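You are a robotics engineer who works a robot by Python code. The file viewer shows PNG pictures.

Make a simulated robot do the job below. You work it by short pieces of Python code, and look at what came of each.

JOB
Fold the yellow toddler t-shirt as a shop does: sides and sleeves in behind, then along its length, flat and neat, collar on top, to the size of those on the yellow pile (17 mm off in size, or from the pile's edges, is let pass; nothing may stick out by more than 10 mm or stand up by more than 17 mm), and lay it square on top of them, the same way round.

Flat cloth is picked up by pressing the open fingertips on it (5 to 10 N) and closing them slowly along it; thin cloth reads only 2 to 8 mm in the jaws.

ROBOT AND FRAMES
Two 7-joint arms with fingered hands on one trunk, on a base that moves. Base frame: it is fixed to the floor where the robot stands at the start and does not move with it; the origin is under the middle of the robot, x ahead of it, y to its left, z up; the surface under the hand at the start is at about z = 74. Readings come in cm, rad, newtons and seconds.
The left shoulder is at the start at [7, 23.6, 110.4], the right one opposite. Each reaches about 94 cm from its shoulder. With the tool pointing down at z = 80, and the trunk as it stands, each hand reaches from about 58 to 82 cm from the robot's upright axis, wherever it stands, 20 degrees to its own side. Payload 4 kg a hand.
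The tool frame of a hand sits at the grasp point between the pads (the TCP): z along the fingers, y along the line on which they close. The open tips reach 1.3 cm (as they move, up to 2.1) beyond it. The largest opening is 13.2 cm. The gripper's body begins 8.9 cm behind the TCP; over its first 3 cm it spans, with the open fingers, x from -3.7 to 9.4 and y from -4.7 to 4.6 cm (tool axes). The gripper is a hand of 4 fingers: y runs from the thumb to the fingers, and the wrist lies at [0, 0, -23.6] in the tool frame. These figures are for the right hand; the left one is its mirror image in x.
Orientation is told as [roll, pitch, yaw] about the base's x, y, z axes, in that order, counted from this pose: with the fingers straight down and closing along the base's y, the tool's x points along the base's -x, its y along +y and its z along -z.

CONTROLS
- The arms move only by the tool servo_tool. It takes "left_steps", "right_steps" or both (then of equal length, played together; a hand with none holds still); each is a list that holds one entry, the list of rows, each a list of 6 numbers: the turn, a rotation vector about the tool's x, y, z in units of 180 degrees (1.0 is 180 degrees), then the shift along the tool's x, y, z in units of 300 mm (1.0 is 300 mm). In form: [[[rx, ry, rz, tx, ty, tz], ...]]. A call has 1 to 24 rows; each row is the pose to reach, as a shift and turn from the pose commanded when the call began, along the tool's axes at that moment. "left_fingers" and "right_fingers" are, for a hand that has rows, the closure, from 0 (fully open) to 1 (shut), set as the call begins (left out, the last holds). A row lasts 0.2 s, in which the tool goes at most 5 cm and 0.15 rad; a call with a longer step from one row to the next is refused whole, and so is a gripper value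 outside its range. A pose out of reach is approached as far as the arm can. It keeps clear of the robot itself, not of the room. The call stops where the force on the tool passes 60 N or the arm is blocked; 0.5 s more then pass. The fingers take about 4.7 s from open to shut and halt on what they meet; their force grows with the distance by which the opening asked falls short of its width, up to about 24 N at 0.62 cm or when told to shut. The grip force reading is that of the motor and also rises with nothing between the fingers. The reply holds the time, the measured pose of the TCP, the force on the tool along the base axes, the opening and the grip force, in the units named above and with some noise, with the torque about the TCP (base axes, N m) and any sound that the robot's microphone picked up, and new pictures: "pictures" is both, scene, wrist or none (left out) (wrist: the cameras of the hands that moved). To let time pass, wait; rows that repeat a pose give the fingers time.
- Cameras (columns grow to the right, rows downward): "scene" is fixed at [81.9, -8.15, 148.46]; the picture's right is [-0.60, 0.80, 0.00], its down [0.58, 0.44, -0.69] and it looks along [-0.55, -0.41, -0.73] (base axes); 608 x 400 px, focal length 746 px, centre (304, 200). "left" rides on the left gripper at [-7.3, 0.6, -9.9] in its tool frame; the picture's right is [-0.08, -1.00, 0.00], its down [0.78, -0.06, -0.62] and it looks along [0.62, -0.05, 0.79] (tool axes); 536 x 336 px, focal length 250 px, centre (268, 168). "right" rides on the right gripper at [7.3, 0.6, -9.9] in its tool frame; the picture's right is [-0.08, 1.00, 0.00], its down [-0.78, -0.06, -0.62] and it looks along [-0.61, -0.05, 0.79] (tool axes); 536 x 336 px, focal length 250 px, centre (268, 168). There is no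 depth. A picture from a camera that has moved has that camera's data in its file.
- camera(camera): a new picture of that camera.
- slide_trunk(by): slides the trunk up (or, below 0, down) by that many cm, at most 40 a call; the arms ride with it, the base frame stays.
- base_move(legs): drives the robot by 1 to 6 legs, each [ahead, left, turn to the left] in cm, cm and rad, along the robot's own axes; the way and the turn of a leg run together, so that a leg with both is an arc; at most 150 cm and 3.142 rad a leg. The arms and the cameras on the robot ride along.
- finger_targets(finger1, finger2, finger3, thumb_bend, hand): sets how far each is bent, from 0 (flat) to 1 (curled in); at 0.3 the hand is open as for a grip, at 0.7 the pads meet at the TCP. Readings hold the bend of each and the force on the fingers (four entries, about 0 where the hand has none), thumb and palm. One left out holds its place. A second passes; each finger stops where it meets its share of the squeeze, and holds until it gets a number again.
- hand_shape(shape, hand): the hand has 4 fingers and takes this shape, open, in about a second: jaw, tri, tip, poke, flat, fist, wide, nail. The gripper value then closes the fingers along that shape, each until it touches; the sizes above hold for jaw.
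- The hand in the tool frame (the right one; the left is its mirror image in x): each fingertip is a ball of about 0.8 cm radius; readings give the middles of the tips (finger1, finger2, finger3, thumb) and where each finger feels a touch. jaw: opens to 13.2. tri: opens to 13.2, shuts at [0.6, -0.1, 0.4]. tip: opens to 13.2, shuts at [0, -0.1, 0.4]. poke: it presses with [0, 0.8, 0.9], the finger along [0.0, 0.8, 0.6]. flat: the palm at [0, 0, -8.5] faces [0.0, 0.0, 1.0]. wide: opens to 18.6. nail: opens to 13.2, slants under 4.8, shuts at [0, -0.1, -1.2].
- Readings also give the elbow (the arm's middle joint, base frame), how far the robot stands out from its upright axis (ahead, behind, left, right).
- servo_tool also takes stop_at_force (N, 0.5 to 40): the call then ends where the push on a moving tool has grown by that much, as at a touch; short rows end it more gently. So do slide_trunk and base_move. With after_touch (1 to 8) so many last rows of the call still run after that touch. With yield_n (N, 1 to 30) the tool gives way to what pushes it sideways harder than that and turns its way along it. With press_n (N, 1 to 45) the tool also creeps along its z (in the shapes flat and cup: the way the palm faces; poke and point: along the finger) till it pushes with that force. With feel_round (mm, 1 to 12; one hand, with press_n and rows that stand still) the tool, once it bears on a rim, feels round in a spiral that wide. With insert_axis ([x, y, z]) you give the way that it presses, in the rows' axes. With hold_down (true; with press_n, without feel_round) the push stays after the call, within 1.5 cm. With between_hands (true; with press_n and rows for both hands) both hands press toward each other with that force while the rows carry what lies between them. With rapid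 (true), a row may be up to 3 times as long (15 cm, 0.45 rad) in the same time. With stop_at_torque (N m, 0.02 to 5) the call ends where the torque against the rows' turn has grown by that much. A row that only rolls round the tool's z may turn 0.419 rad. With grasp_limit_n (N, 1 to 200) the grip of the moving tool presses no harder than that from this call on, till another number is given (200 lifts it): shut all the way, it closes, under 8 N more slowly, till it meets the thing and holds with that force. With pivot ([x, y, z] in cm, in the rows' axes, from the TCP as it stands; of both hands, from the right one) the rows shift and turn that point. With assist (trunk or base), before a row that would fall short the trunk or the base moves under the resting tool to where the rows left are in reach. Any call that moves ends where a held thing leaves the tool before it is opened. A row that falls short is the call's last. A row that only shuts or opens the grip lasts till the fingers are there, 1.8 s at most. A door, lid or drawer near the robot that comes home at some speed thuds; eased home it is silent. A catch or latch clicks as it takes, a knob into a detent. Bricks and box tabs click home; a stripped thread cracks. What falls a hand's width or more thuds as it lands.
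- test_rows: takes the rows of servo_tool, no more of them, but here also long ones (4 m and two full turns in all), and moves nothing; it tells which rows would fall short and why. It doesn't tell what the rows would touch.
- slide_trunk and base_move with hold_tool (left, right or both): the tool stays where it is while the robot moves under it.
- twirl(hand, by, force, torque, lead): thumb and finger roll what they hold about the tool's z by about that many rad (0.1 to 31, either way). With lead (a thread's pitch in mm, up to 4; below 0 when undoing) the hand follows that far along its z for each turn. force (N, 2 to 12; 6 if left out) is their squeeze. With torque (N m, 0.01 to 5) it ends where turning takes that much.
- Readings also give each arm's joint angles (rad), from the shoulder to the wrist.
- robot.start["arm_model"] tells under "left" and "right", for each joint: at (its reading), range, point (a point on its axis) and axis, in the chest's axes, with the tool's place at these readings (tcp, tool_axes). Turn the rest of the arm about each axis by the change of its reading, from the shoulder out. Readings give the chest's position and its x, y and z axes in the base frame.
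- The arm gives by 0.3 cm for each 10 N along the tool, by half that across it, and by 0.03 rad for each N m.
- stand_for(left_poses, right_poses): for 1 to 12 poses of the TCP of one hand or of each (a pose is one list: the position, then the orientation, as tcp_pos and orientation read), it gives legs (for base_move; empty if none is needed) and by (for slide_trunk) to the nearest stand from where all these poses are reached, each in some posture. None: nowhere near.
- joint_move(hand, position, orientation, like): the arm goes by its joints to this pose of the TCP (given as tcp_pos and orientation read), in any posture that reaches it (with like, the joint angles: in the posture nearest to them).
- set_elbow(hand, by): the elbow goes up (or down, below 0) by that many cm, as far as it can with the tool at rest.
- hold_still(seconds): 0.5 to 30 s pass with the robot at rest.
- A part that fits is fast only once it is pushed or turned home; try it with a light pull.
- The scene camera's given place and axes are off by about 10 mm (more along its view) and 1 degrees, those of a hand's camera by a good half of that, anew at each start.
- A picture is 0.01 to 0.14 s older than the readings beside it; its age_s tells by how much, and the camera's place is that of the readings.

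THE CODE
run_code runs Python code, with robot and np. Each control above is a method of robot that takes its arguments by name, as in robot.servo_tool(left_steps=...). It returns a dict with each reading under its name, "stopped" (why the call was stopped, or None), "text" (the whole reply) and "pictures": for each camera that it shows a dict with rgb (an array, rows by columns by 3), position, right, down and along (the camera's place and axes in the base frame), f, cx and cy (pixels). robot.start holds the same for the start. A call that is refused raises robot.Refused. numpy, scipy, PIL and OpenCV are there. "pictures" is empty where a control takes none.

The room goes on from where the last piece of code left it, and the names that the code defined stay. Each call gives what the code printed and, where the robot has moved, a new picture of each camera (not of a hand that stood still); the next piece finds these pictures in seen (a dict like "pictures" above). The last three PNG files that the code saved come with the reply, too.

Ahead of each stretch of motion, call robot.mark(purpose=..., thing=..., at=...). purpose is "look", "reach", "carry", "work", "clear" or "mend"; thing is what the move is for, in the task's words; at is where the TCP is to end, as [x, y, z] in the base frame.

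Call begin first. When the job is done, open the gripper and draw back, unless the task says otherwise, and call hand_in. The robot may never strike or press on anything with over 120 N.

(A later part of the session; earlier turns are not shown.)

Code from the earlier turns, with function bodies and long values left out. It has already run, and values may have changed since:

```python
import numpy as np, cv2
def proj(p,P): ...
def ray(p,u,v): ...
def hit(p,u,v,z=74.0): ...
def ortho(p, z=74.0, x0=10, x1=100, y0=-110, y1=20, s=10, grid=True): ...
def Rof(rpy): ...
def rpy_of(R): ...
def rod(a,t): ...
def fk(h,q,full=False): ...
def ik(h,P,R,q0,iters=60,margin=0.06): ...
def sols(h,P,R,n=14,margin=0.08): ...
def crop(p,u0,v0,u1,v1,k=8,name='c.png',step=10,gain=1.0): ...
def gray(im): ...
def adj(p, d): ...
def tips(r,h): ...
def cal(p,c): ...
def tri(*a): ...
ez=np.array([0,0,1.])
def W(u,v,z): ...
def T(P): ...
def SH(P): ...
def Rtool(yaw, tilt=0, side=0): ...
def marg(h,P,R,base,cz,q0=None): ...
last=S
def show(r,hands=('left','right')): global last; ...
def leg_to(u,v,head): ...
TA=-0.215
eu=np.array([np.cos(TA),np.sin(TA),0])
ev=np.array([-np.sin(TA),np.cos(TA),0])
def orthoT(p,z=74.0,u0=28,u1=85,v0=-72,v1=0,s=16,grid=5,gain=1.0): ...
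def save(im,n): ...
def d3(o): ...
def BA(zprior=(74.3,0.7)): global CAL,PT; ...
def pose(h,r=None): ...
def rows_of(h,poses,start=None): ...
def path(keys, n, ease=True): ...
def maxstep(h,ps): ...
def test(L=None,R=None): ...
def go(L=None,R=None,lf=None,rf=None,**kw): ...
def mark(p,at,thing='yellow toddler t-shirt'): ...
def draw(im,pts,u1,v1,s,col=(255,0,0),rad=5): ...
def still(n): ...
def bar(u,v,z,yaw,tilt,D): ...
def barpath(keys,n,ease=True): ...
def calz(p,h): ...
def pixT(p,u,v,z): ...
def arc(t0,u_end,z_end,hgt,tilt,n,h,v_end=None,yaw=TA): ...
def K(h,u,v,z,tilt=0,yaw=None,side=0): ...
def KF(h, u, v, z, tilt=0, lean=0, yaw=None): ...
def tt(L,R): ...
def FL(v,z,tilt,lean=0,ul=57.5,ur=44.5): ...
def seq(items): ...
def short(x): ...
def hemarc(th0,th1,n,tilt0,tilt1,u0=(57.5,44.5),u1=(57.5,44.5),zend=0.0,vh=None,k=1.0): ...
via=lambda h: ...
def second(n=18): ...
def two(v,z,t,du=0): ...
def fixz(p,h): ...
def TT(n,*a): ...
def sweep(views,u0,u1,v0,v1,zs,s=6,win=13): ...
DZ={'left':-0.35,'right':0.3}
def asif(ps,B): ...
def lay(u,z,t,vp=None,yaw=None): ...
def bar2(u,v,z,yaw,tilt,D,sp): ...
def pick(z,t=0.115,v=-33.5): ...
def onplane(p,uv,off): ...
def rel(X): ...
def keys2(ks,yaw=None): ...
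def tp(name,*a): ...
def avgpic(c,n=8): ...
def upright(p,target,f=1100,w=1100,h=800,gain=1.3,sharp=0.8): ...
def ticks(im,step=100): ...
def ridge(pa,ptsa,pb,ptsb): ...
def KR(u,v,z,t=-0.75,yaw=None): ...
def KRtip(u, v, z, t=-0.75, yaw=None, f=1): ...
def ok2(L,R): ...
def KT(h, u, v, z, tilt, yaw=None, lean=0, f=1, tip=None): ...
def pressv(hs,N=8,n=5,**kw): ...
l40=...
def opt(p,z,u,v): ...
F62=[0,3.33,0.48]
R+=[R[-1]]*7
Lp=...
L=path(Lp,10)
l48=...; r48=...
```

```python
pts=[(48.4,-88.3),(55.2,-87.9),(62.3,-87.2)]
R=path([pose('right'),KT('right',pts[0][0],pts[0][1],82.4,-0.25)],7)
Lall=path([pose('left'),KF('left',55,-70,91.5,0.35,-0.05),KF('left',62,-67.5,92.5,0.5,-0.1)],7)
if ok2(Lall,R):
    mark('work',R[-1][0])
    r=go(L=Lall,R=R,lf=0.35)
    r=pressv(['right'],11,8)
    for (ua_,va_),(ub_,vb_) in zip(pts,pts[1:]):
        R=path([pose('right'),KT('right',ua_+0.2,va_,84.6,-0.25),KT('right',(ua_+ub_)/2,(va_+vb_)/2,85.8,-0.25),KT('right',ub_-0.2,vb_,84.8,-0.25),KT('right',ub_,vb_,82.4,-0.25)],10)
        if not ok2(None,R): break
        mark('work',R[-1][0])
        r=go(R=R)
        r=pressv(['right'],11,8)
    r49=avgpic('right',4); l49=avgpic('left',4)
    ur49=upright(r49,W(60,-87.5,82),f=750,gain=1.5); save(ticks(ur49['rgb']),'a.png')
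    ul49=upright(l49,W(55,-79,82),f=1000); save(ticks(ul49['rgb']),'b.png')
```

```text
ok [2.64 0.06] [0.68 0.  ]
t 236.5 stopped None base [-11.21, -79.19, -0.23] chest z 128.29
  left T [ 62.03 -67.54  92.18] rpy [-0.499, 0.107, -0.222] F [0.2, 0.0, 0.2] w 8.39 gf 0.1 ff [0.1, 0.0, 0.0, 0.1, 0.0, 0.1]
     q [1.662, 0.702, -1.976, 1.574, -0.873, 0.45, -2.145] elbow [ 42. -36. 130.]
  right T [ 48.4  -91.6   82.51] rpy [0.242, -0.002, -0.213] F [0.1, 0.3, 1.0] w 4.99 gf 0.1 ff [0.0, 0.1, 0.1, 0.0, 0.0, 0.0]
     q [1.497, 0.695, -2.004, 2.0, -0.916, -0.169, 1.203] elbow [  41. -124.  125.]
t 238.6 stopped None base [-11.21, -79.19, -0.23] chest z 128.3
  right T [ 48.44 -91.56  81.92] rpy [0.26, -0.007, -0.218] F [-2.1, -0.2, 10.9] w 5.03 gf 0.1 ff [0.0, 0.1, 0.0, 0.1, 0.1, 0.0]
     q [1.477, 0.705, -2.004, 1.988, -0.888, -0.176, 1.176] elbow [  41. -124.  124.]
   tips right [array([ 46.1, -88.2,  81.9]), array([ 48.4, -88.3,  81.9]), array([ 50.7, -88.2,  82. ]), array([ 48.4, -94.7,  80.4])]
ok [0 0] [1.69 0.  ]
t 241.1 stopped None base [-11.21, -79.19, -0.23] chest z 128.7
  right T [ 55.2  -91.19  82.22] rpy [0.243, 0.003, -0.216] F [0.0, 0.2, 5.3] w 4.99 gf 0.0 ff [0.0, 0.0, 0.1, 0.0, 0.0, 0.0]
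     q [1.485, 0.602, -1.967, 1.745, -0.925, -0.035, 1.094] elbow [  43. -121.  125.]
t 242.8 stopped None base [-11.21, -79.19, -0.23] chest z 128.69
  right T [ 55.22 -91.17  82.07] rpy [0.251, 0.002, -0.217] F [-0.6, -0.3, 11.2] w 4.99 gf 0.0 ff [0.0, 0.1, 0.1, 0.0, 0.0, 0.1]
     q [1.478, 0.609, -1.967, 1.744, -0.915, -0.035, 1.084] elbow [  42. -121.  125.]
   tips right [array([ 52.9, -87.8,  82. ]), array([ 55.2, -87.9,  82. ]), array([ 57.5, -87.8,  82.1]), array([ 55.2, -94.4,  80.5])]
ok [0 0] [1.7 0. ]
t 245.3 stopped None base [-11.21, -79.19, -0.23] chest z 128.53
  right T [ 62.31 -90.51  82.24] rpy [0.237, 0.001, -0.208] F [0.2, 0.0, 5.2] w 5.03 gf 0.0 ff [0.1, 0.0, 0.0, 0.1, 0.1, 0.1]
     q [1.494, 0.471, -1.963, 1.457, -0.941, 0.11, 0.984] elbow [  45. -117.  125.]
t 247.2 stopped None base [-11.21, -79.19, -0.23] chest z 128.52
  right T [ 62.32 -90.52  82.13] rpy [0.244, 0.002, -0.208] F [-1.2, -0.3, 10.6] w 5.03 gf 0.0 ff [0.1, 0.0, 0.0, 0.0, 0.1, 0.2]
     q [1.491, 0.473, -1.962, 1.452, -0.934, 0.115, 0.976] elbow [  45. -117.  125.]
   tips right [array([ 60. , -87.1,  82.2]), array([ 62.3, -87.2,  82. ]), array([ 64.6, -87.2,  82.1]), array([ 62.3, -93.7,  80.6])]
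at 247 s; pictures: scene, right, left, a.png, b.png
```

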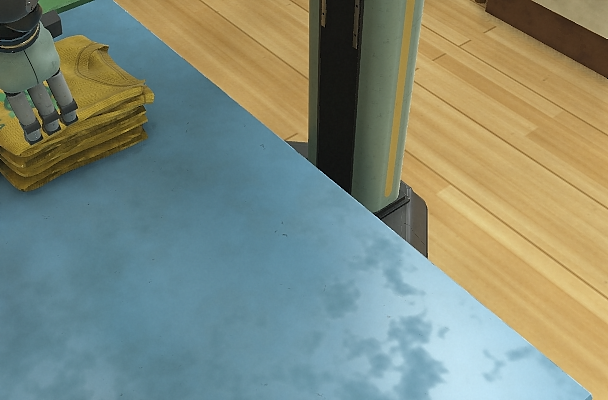

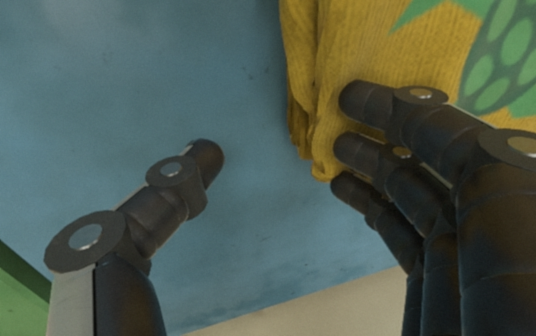

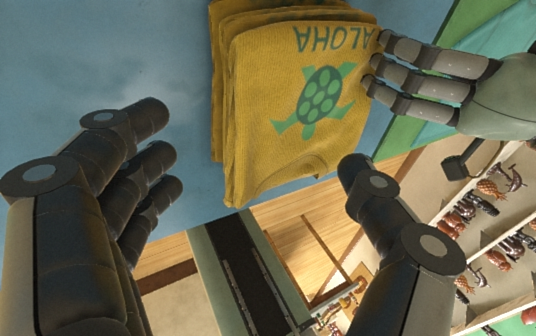

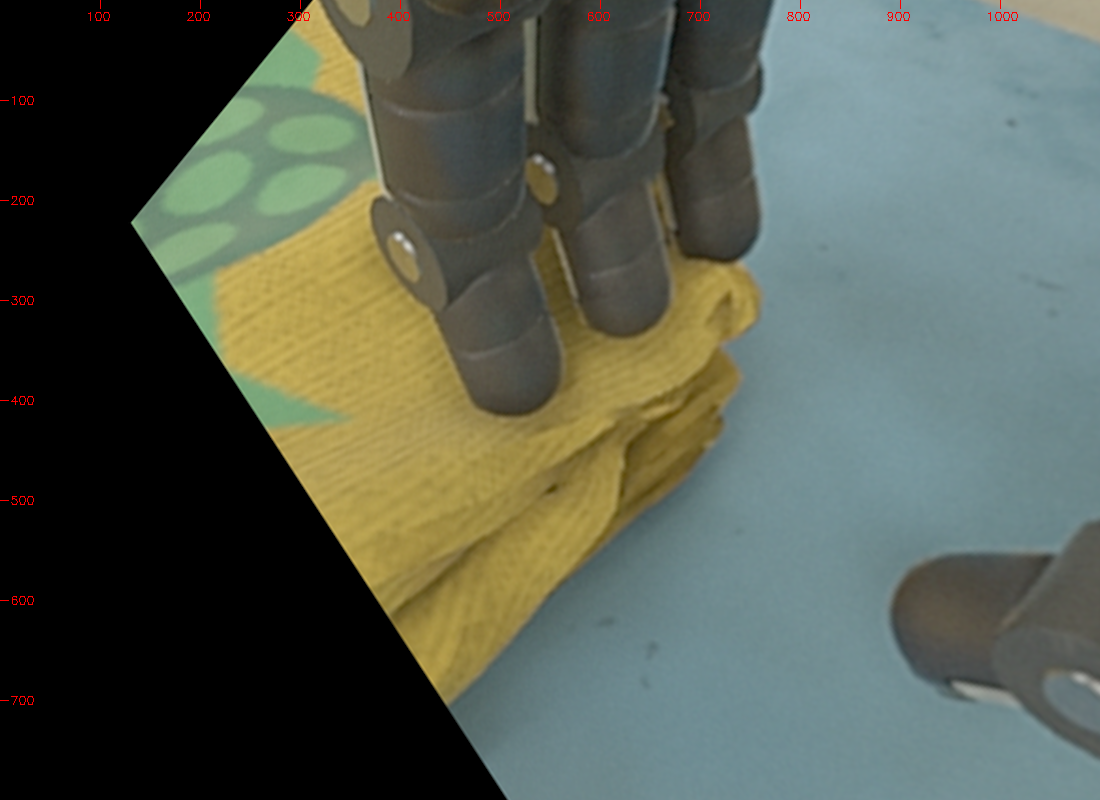

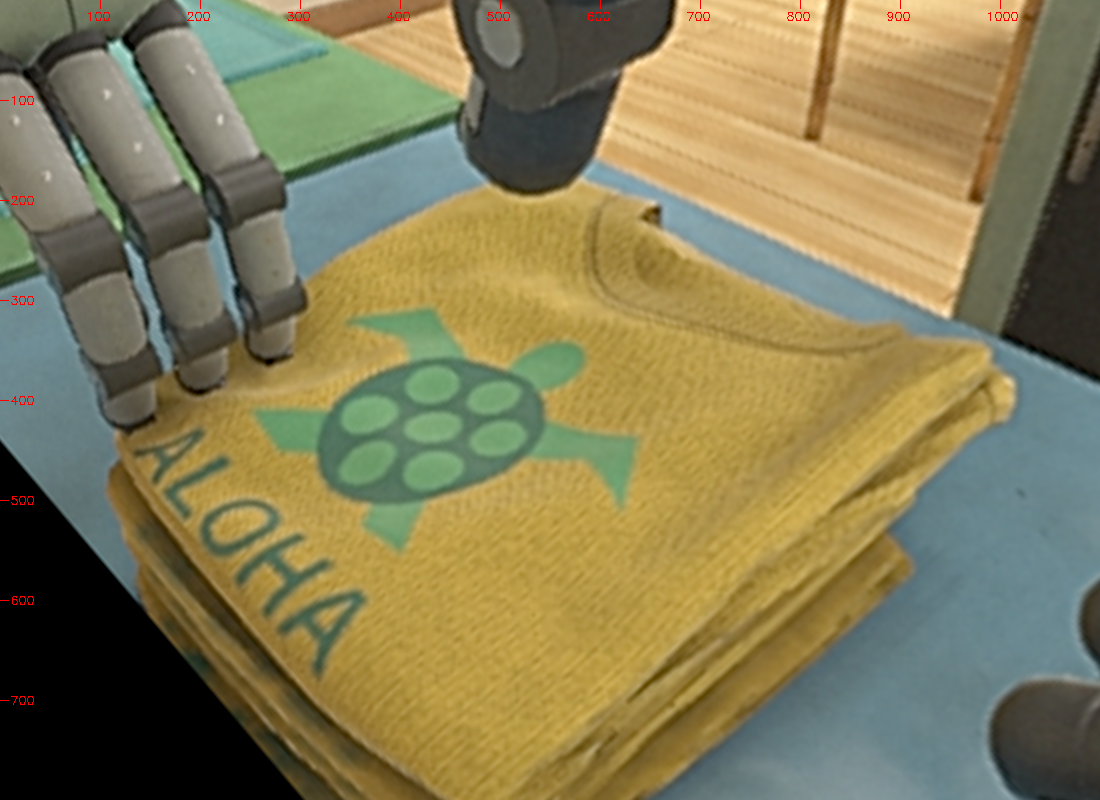

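```python
def camfor(h,P,Rm):
    p0=l49 if h=='left' else r49; Pc,Rc=pose(h); Q=Rm@Rc.T
    q=dict(p0); q['position']=P+Q@(p0['position']-Pc)
    for k in ('right','down','along'): q[k]=Q@p0[k]
    return q
cor=[W(44,-70.5,83),W(65.5,-70.5,83),W(65.5,-88.5,83),W(44,-89.5,83),W(55,-89,83),W(55,-70.5,75),W(55,-89,75)]
for h,ps_ in [('left',KF('left',58,-57,84,1.0,0)),('left',KF('left',62,-57,84,1.0,-0.1)),('left',KF('left',62,-57,84,1.05,0.1)),('left',KF('left',56,-56,83,1.1,0.25)),
             ('right',KF('right',50,-103,84,-1.0,0)),('right',KF('right',54,-103,84,-1.1,0)),('right',KF('right',58,-103,83,-1.15,0)),('right',KF('right',60,-103,83,-1.2,-0.15))]:
    q=camfor(h,*ps_); t=robot.test_rows(**{h+'_steps':[rows_of(h,[ps_])]})['text'].split('\n')[0][:80]
    print(h,T(ps_[0]).round(0),T(q['position']).round(1),[tuple(proj(q,c)[0].round().astype(int).tolist()) for c in cor],t)
```

```text
left [ 58. -57.  84.] [ 65.6 -48.1  89.2] [(309, 198), (361, -16), (402, -13), (354, 137), (374, 74), (261, 96), (324, 63)] every row is in reach
left [ 62. -57.  84.] [ 70.1 -48.1  88.4] [(292, 212), (351, 45), (392, 25), (339, 151), (361, 98), (254, 119), (317, 81)] every row is in reach
left [ 62. -57.  84.] [ 69.1 -47.8  89.5] [(312, 223), (334, 44), (375, 23), (349, 155), (360, 99), (257, 135), (313, 91)] every row is in reach
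left [ 56. -56.  83.] [ 62.2 -46.6  89. ] [(336, 186), (334, -49), (370, -34), (363, 123), (366, 55), (262, 94), (314, 59)] every row is in reach
right [  50. -103.   84.] [  43.1 -110.4   89.4] [(408, -33), (374, 130), (334, 197), (357, -21), (342, 122), (334, 61), (271, 108)] every row is in reach
right [  54. -103.   84.] [  47.1 -110.9   88.7] [(385, -76), (357, 105), (325, 169), (342, -104), (330, 79), (313, 33), (252, 72)] every row is in reach
right [  58. -103.   83.] [  51.1 -111.1   87.3] [(387, -130), (357, 81), (330, 140), (358, -224), (338, 28), (309, 2), (247, 28)] every row is in reach
right [  60. -103.   83.] [  53.8 -111.3   87.8] [(349, -147), (353, 67), (332, 123), (297, -266), (321, -1), (292, -3), (231, 21)] every row is in reach
at 247 s; pictures: scene
```

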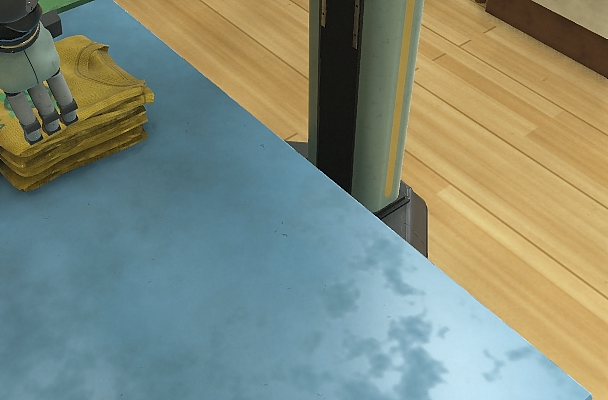

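```python
R=path([pose('right'),KT('right',62.2,-87.4,85.2,-0.25),KF('right',56,-97,87.5,-0.55,0),KF('right',46,-104,84,-1.05,0)],15)
L=path([pose('left'),KF('left',62,-61,88.5,0.75,-0.1),KF('left',62,-57,84,1.0,-0.1)],15)
if ok2(L,R):
    mark('clear',R[-1][0])
    r=go(L=L,R=R,lf=0.15,rf=0.15,pictures='both')
    r50=avgpic('right',10); l50=avgpic('left',10); s50=avgpic('scene',8)
    ur50=upright(r50,W(54,-84,80.5),f=1050,gain=1.4); save(ticks(ur50['rgb']),'a.png')
    ul50=upright(l50,W(55,-77,80.5),f=1250); save(ticks(ul50['rgb']),'b.png')
    crop(s50,0,10,200,200,6,'c.png',gain=1.2)
```

```text
ok [1.12 0.04] [2.62 0.07]
t 250.6 stopped None base [-11.21, -79.19, -0.23] chest z 128.67
  left T [ 61.99 -57.09  83.62] rpy [-1.0, 0.094, -0.213] F [0.0, 0.2, 0.1] w 11.27 gf 0.0 ff [0.0, 0.0, 0.1, 0.1, 0.0, 0.0]
     q [1.262, 0.867, -1.946, 1.155, -0.466, 0.979, -2.473] elbow [ 37. -32. 120.]
  right T [  45.83 -104.04   83.98] rpy [1.038, 0.005, -0.218] F [0.5, 0.3, 0.3] w 11.31 gf 0.2 ff [0.0, 0.0, 0.0, 0.1, 0.0, 0.1]
     q [1.157, 1.26, -1.939, 1.716, -0.38, 0.731, 0.511] elbow [  24. -136.  122.]
at 251 s; pictures: scene, right, left, a.png, b.png, c.png
```

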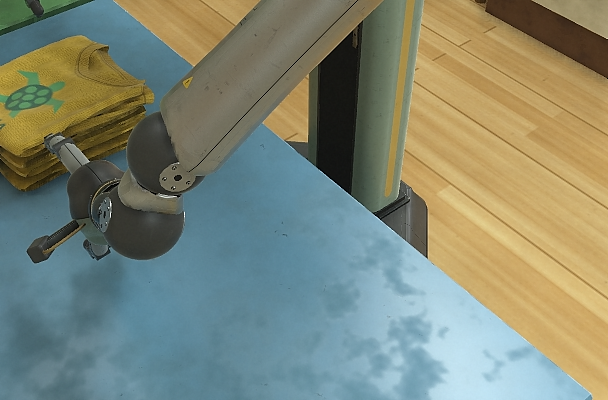

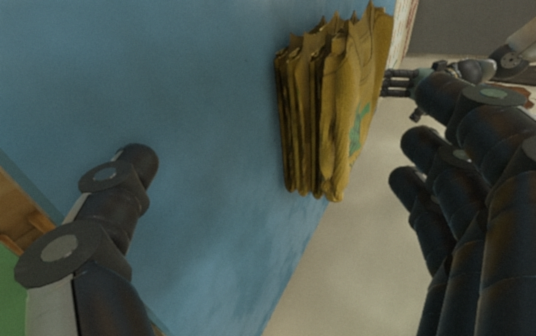

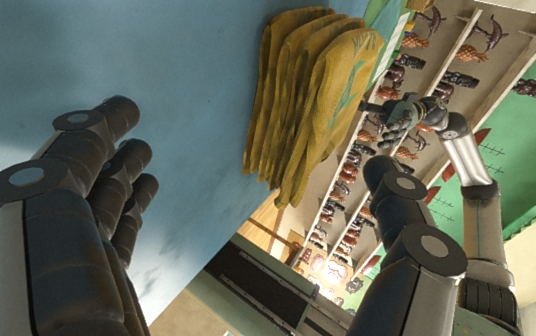

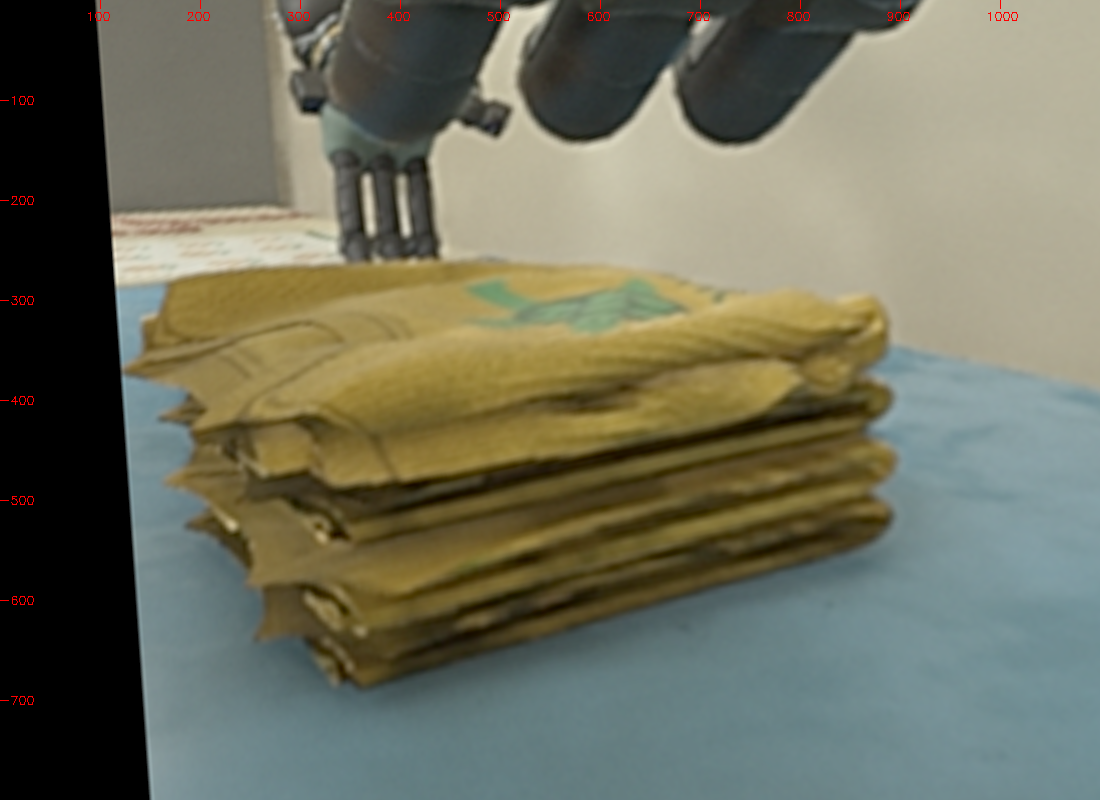

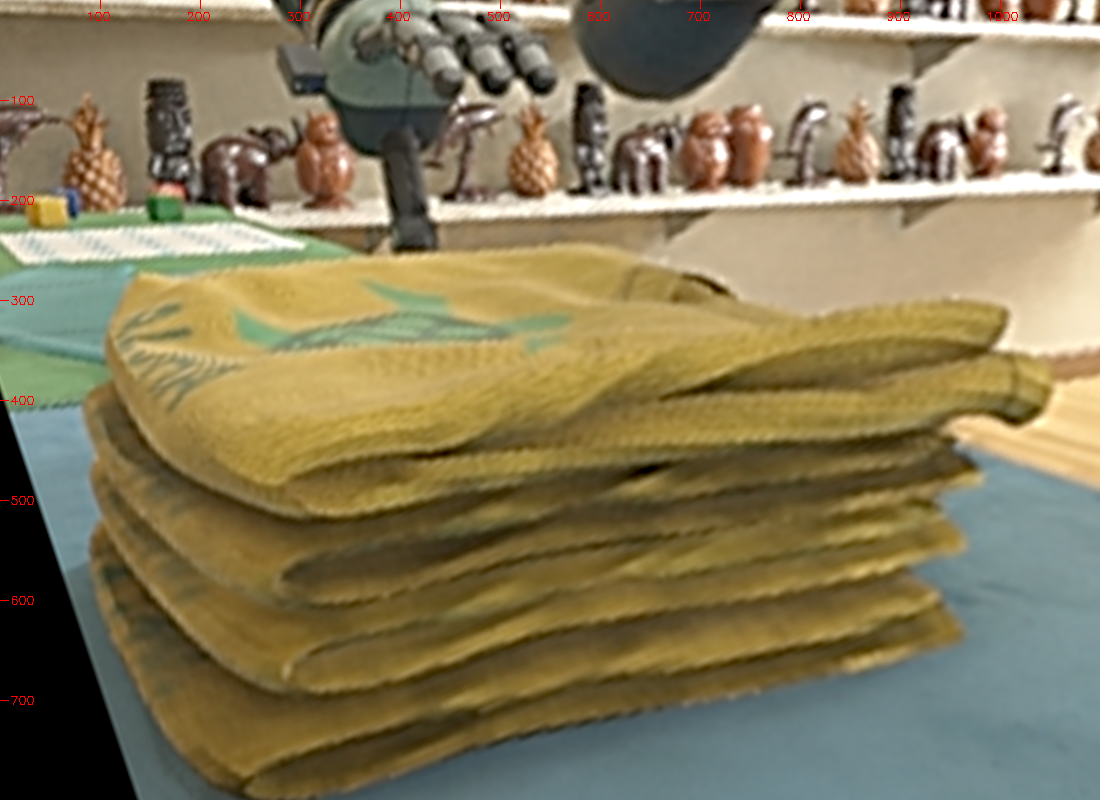

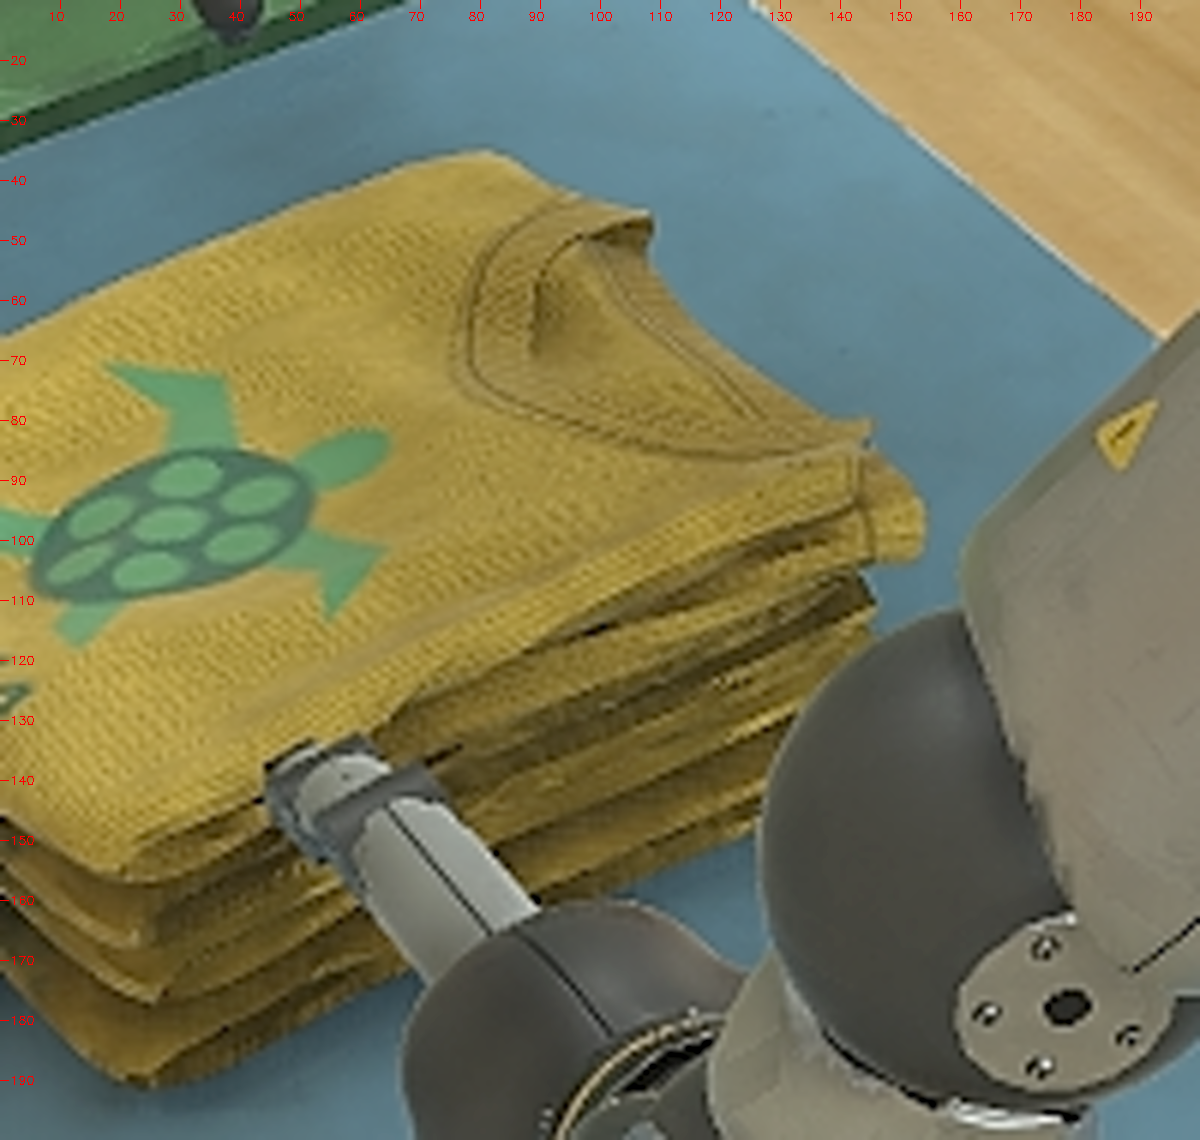

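```python
def sideT(p,v,u0=40,u1=69,z0=73,z1=86,s=40,gain=1.3):
    us=u0+(np.arange(int((u1-u0)*s))+0.5)/s; zs=z1-(np.arange(int((z1-z0)*s))+0.5)/s
    U,Z=np.meshgrid(us,zs); P=U[...,None]*eu+v*ev+Z[...,None]*ez
    uv,zz=proj(p,P); uv[zz<=0]=-10
    src=p['rgb'].astype('f4'); src=src+0.8*(src-cv2.GaussianBlur(src,(0,0),1.3))
    im=cv2.remap(src,(uv[...,0]-0.5).astype('f4'),(uv[...,1]-0.5).astype('f4'),cv2.INTER_CUBIC)
    im=np.ascontiguousarray(np.clip(255*(np.clip(im,0,255)/255.)**(1/gain),0,255).astype('u1')); ov=im.copy()
    for z in range(z0,z1+1):
        rr=int((z1-z)*s); cv2.line(ov,(0,rr),(im.shape[1],rr),(255,255,255),1)
        for I in (im,ov): cv2.putText(I,str(z),(2,rr-2),0,0.45,(255,0,0),1)
    for u in range(u0,u1+1,2):
        c=int((u-u0)*s); cv2.line(ov,(c,0),(c,im.shape[0]),(255,255,255),1)
        for I in (im,ov): cv2.putText(I,str(u),(c+2,14),0,0.45,(255,0,0),1)
    return cv2.addWeighted(im,0.65,ov,0.35,0)
save(np.vstack([sideT(l50,-70.7),sideT(l50,-87.8,z0=80)]),'a.png')
save(np.vstack([sideT(r50,-89.0),sideT(r50,-71.3,z0=80)]),'b.png')
```

```text
at 251 s; pictures: a.png, b.png
```

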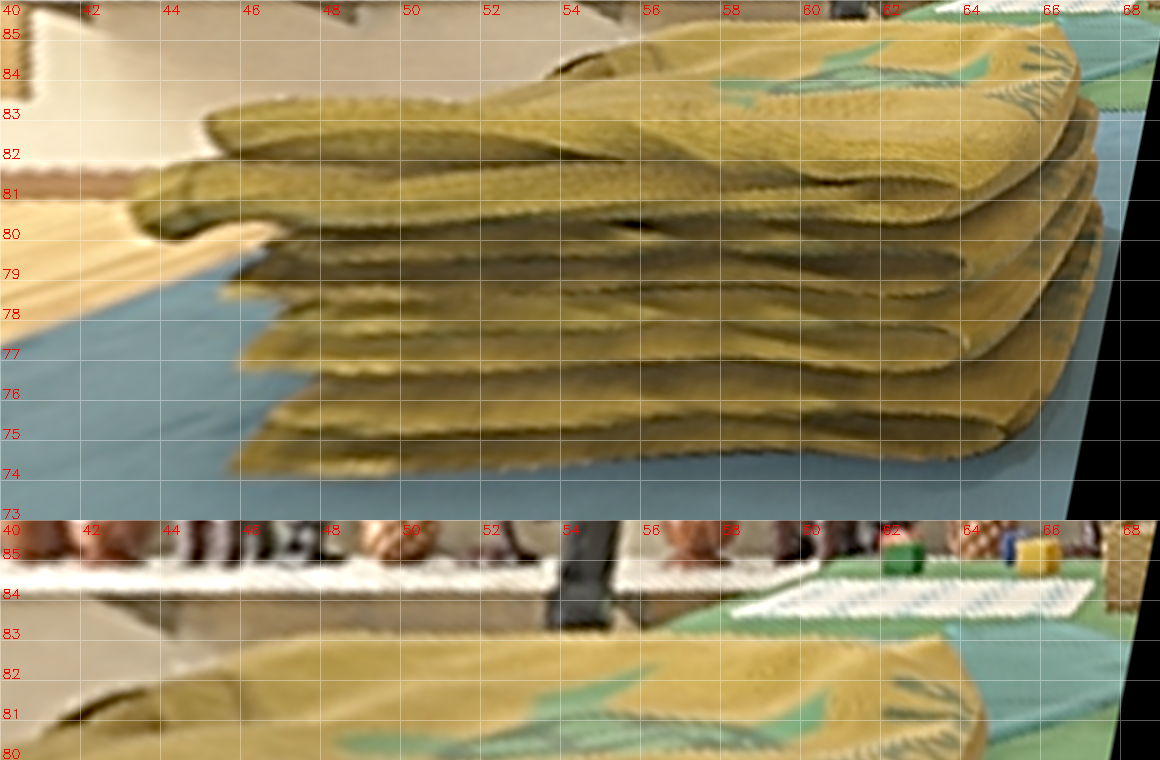

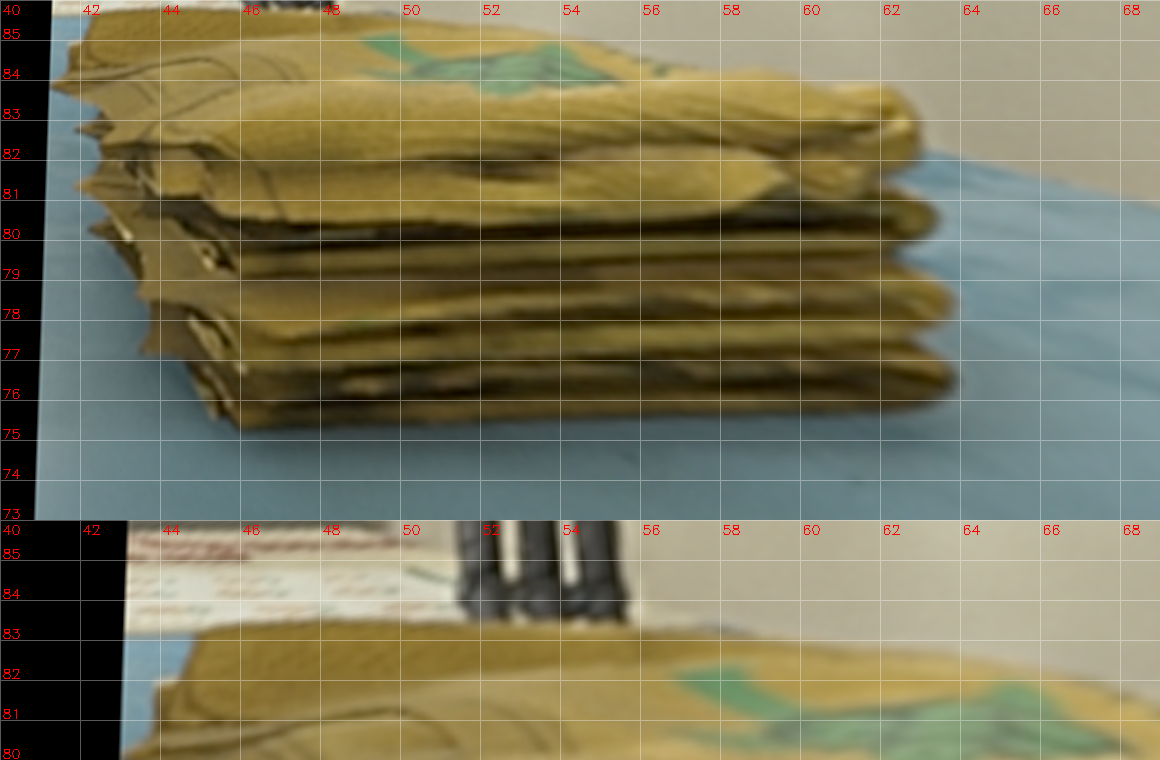

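```python
F80=[0,2.15,0.48]; F100=[0,0.95,0.6]
def KA(u,v,z,t,tip):
    P,Rm=K('right',u,v,z,t,TA); return P-Rm@np.array(tip),Rm
for tl in (-0.6,-0.5):
  Rk=[pose('right'),K('right',56,-92,91,-0.3,TA-0.7,0.3),KA(63.3,-79.8,86,tl,F80),KA(63.2,-79.8,82.4,tl,F80),KA(63.4,-79.8,82.9,tl,F100),KA(64.6,-79.9,82.8,tl,F100),KA(65,-79.9,82.1,tl+0.15,F80)]
  Lk=[pose('left')]*6+[KT('left',48.6,-71.3,82.3,0.2,tip=F62)]
  for cz in (128.6,120,114,108):
    B=(6,-79.8,-0.015,cz)
    x0,y0,h0=last['robot x, y, heading']
    sh=lambda ps:[(P+(last['chest position'][2]-cz)*ez,Rm) for P,Rm in ps]
    print(tl,cz,short(tt(sh(Lk),sh(Rk))))
```

```text
-0.6 128.6 ['right hand would fall short: row 3, 4, 5, 6, 7 (row 3: joint 3 at its end (1 is at the shoulder); short by 4.7']
-0.6 120 ['right hand would fall short: row 3, 4, 5, 6, 7 (row 3: joint 3 at its end (1 is at the shoulder); short by 4.3']
-0.6 114 ['right hand would fall short: row 3, 4, 5, 6, 7 (row 3: joint 3 at its end (1 is at the shoulder); short by 4.3']
-0.6 108 ['right hand would fall short: row 3, 4, 5, 6, 7 (row 3: joint 3 at its end (1 is at the shoulder); short by 4.6']
-0.5 128.6 ['right hand would fall short: row 3, 4, 5, 6, 7 (row 3: joint 3 at its end (1 is at the shoulder); short by 3.7']
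-0.5 120 ['right hand would fall short: row 3, 4, 5, 6, 7 (row 3: joint 3 at its end (1 is at the shoulder); short by 3.2']
-0.5 114 ['right hand would fall short: row 3, 4, 5, 6, 7 (row 3: joint 3 at its end (1 is at the shoulder); short by 3.2']
-0.5 108 ['right hand would fall short: row 3, 4, 5, 6, 7 (row 3: joint 3 at its end (1 is at the shoulder); short by 3.5']
at 251 s; pictures: scene
```

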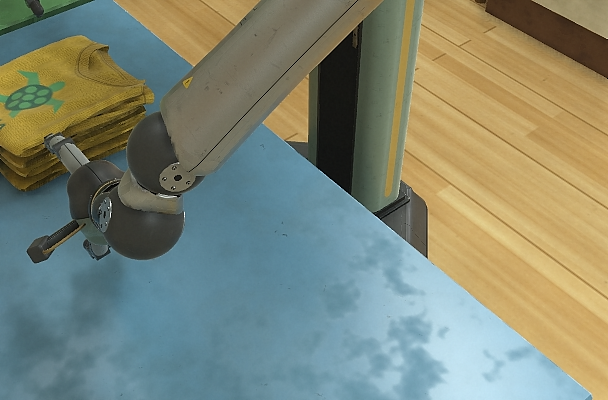

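```python
def KA(h,u,v,z,t,tip,sp=0,dy=0):
    s=sp if h=='right' else -sp; y=TA+(dy if h=='left' else -dy)
    P,Rm=K(h,u,v,z,t,y,s); return P-Rm@np.array(tip),Rm
def t1(h,ps,cz):
    ps=[(P+(last['chest position'][2]-cz)*ez,Rm) for P,Rm in ps]
    t=robot.test_rows(**{h+'_steps':[rows_of(h,ps)]})['text'].split('\n')[0]
    if t.startswith('every'): return 'ok'
    import re; m=re.search(r'\(row \d+: ([^;(]*).*?short by ([\d.]+)',t); return (m.group(1).strip()[:14]+' '+m.group(2)) if m else t[:60]
for h,v in (('left',-79.5),('left',-75),('right',-85)):
  for tl in (-0.55,-0.45):
    for sp,dy in ((0.1,0),(0.2,0),(0.3,0),(0.15,0.25)):
      out=[]
      for cz in (120,112):
        mid=K(h,58,-70 if h=='left' else -92,91,-0.2,TA-0.7,-0.3 if h=='left' else 0.3)
        ps=[mid,KA(h,63.3,v,86,tl,F80,sp,dy),KA(h,63.2,v,82.4,tl,F80,sp,dy),KA(h,64.6,v,82.8,tl,F100,sp,dy)]
        out.append(t1(h,ps,cz))
      print(h,v,tl,sp,dy,out)
```

```text
left -79.5 -0.55 0.1 0 ['joint 3 at its 4.4', 'joint 3 at its 4.9']
left -79.5 -0.55 0.2 0 ['joint 3 at its 3.1', 'joint 3 at its 3.3']
left -79.5 -0.55 0.3 0 ['joint 3 at its 1.1', 'joint 3 at its 1.2']
left -79.5 -0.55 0.15 0.25 ['joint 3 at its 1.3', 'ok']
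left -79.5 -0.45 0.1 0 ['joint 3 at its 1.9', 'joint 3 at its 2.3']
left -79.5 -0.45 0.2 0 ['joint 3 at its 1.3', 'ok']
left -79.5 -0.45 0.3 0 ['ok', 'ok']
left -79.5 -0.45 0.15 0.25 ['ok', 'ok']
left -75 -0.55 0.1 0 ['joint 3 at its 3.3', 'joint 3 at its 3.6']
left -75 -0.55 0.2 0 ['joint 3 at its 2.4', 'joint 3 at its 2.7']
left -75 -0.55 0.3 0 ['joint 3 at its 0.7', 'joint 3 at its 0.4']
left -75 -0.55 0.15 0.25 ['joint 3 at its 0.9', 'ok']
left -75 -0.45 0.1 0 ['joint 3 at its 1.2', 'joint 3 at its 1.6']
left -75 -0.45 0.2 0 ['ok', 'ok']
left -75 -0.45 0.3 0 ['ok', 'ok']
left -75 -0.45 0.15 0.25 ['ok', 'ok']
right -85 -0.55 0.1 0 ['joint 3 at its 1.9', 'joint 3 at its 2.0']
right -85 -0.55 0.2 0 ['joint 3 at its 1.2', 'joint 3 at its 1.2']
right -85 -0.55 0.3 0 ['joint 3 at its 0.4', 'joint 3 at its 0.4']
right -85 -0.55 0.15 0.25 ['joint 3 at its 1.3', 'ok']
right -85 -0.45 0.1 0 ['joint 3 at its 0.8', 'joint 3 at its 0.9']
right -85 -0.45 0.2 0 ['ok', 'ok']
right -85 -0.45 0.3 0 ['ok', 'ok']
right -85 -0.45 0.15 0.25 ['ok', 'ok']
at 251 s; pictures: scene
```

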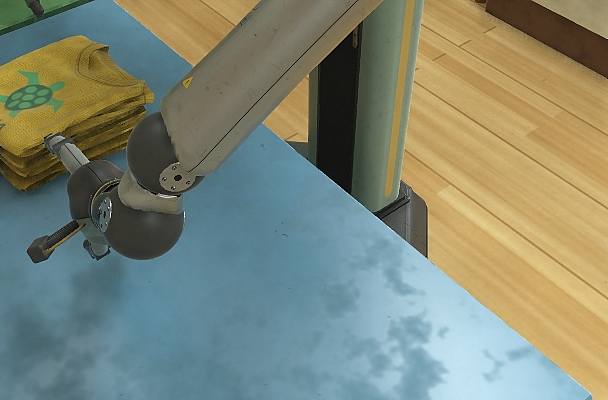

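```python
F72=[0,2.7,0.48]
for sp,dy in ((0.12,0),(0.15,0.1),(0.2,0),(0.15,0.2)):
    out=[]
    for cz in (128.6,122,116):
        mid=K('right',56,-94,90,-0.25,TA-0.75,0.35)
        ps=[mid,KA('right',62.3,-82.5,86,-0.3,F72,sp,dy),KA('right',62.3,-82.5,82.4,-0.3,F72,sp,dy),KA('right',62.4,-82.5,82.5,-0.4,F100,sp,dy),KA('right',63.7,-82.6,83.1,-0.4,F100,sp,dy),KA('right',63.8,-82.6,83.3,-0.3,F72,sp,dy),KA('right',65.2,-82.6,85,-0.15,F72,sp,dy),KA('right',65.2,-82.6,82,-0.15,F72,sp,dy)]
        out.append(t1('right',ps,cz))
    print(sp,dy,out)
print([t1('left',[pose('left'),KT('left',48.6,-71.3,86,0.2,tip=F62),KT('left',48.6,-71.3,82.3,0.2,tip=F62)],cz) for cz in (128.6,122,116)])
```

```text
0.12 0 ['joint 3 at its 1.4', 'ok', 'ok']
0.15 0.1 ['ok', 'ok', 'ok']
0.2 0 ['ok', 'ok', 'ok']
0.15 0.2 ['ok', 'ok', 'ok']
['ok', 'ok', 'ok']
at 251 s; pictures: scene
```

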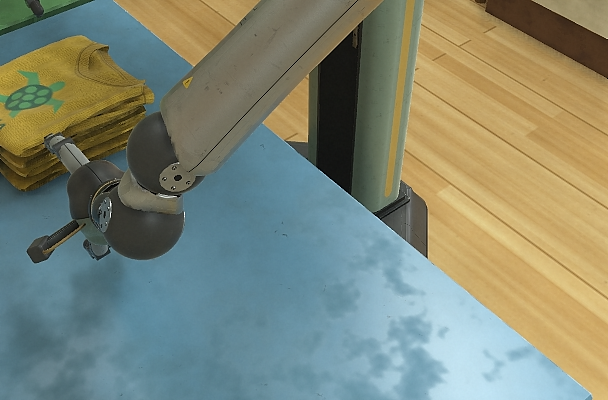

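```python
SP,DY=0.15,0.12
def KB(u,v,z,t,tip=None): return KA('right',u,v,z,t,last['right_fingertips'][1] if tip is None else tip,SP,DY)
Rp=[pose('right'),K('right',55,-96,90,-0.4,TA-0.9,0.35),KB(61.8,-83.2,87,-0.3,F72),KB(62.3,-82.5,84.6,-0.3,F72),KB(62.3,-82.5,82.75,-0.3,F72)]
R=path(Rp,21)
if ok2(None,R):
    mark('reach',R[-1][0])
    r=go(R=R,rf=0.72,pictures='both')
    print('   tips',[(T(t)-[0,0,0.3]).round(1) for t in tips(r,'right')])
    r51=avgpic('right',6); l51=avgpic('left',6)
    ur51=upright(r51,W(63,-82,81),f=750,gain=1.4); save(ticks(ur51['rgb']),'a.png')
    ul51=upright(l51,W(56,-77,81.5),f=1150); save(ticks(ul51['rgb']),'b.png')
```

```text
ok [0 0] [2.21 0.1 ]
t 255.9 stopped None base [-11.21, -79.19, -0.23] chest z 128.67
  right T [ 65.08 -82.92  82.77] rpy [0.302, -0.143, 1.187] F [0.8, 0.3, 0.6] w 3.71 gf 0.1 ff [0.0, 0.0, 0.0, 0.0, 0.1, 0.1]
     q [1.536, -0.049, -2.313, 0.812, -0.946, 0.784, -0.408] elbow [  47. -100.  125.]
   tips [array([ 62.1, -84.8,  82.5]), array([ 62.4, -82.5,  82.8]), array([ 62.9, -80.3,  83.1]), array([ 67.8, -83.2,  81.3])]
at 256 s; pictures: scene, right, a.png, b.png
```

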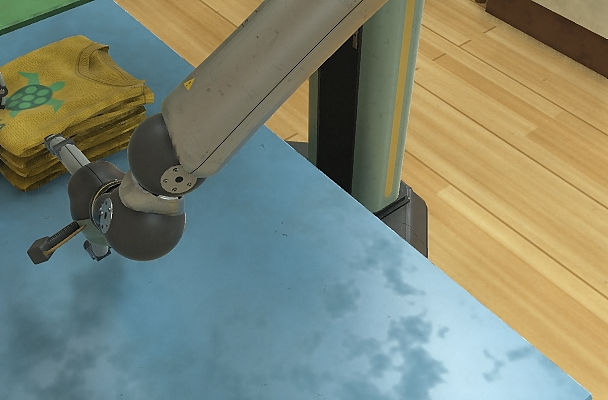

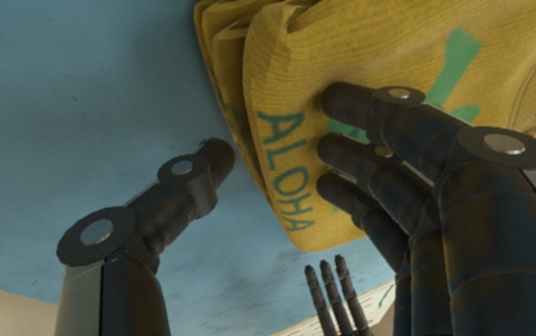

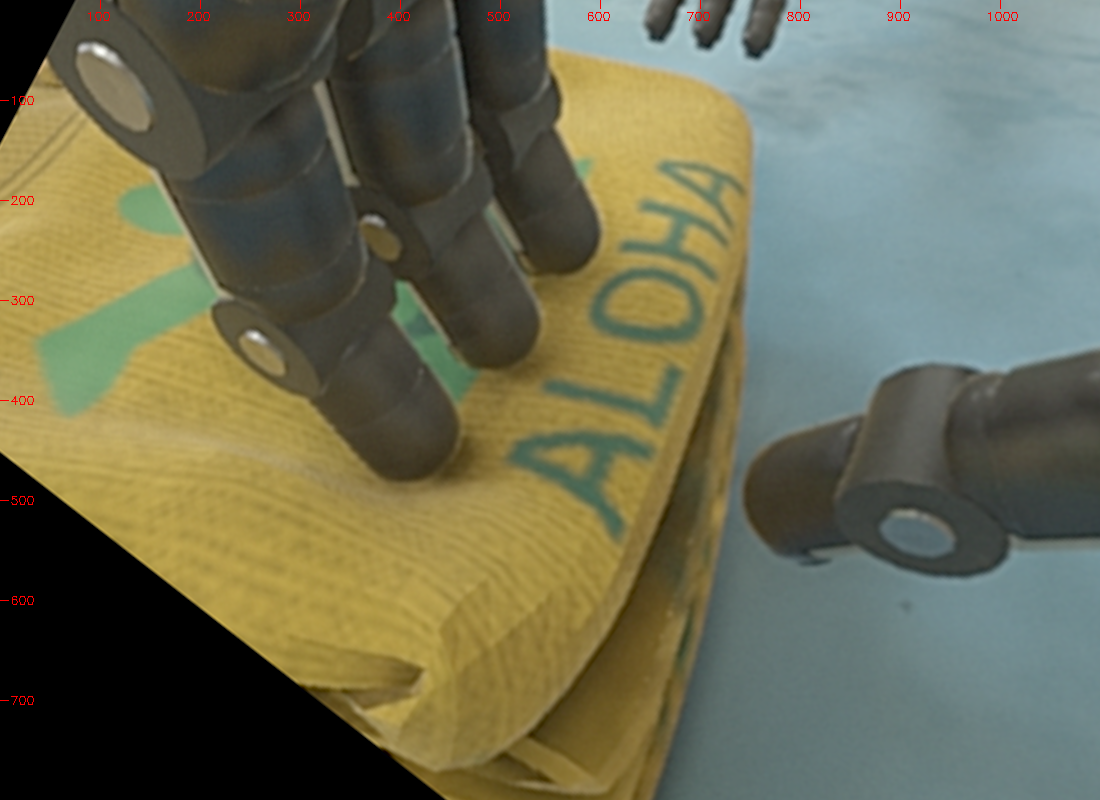

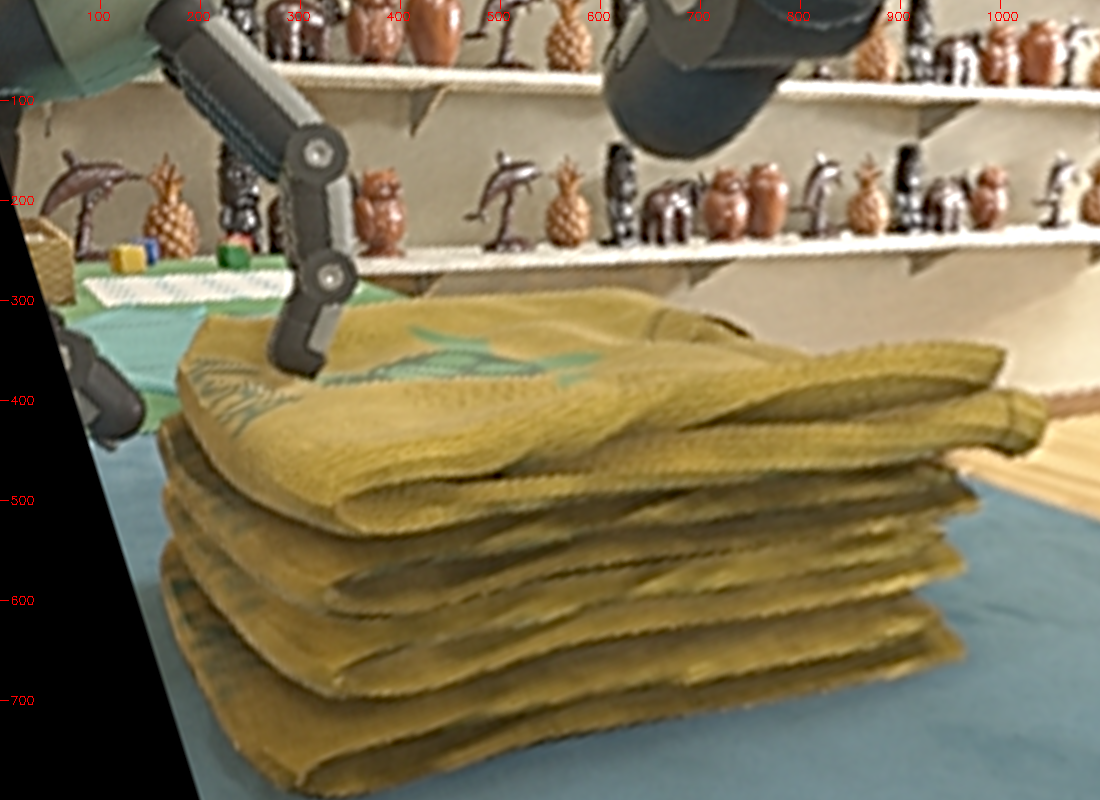

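```python
R=[]
for k,tl in enumerate([-0.34,-0.38,-0.41,-0.42,-0.42,-0.42,-0.42,-0.42,-0.42]):
    f=min(1,(k+1)/6); tip=np.array(F72)*(1-f)+np.array(F100)*f
    R.append(KB(62.4+0.2*f,-82.5,82.7,tl,tip))
if ok2(None,R):
    mark('carry',KB(63.7,-82.6,83.2,-0.42,F100)[0])
    r=go(R=R,rf=1.0,grasp_limit_n=8)
    print('   tips',[(T(t)-[0,0,0.3]).round(1) for t in tips(r,'right')])
    r52=avgpic('right',4); l52=avgpic('left',4)
    ur52=upright(r52,W(63,-82,81),f=750,gain=1.4); save(ticks(ur52['rgb']),'a.png')
    ul52=upright(l52,W(56,-77,81.5),f=1150); save(ticks(ul52['rgb']),'b.png')
```

```text
ok [0 0] [0.27 0.04]
t 258.2 stopped None base [-11.21, -79.19, -0.23] chest z 128.67
  right T [ 63.7  -82.73  83.19] rpy [0.428, -0.138, 1.173] F [-0.4, 0.6, 1.4] w 0.0 gf 7.8 ff [0.1, 0.0, 0.0, 0.0, 0.1, 0.1]
     q [1.503, -0.136, -2.449, 0.654, -0.948, 1.042, -0.433] elbow [ 47. -97. 124.]
   tips [array([ 62.8, -84.8,  82.2]), array([ 62.6, -82.5,  82.6]), array([ 63.7, -80.4,  82.8]), array([ 64.4, -82.7,  82.1])]
at 258 s; pictures: scene, right, a.png, b.png
```

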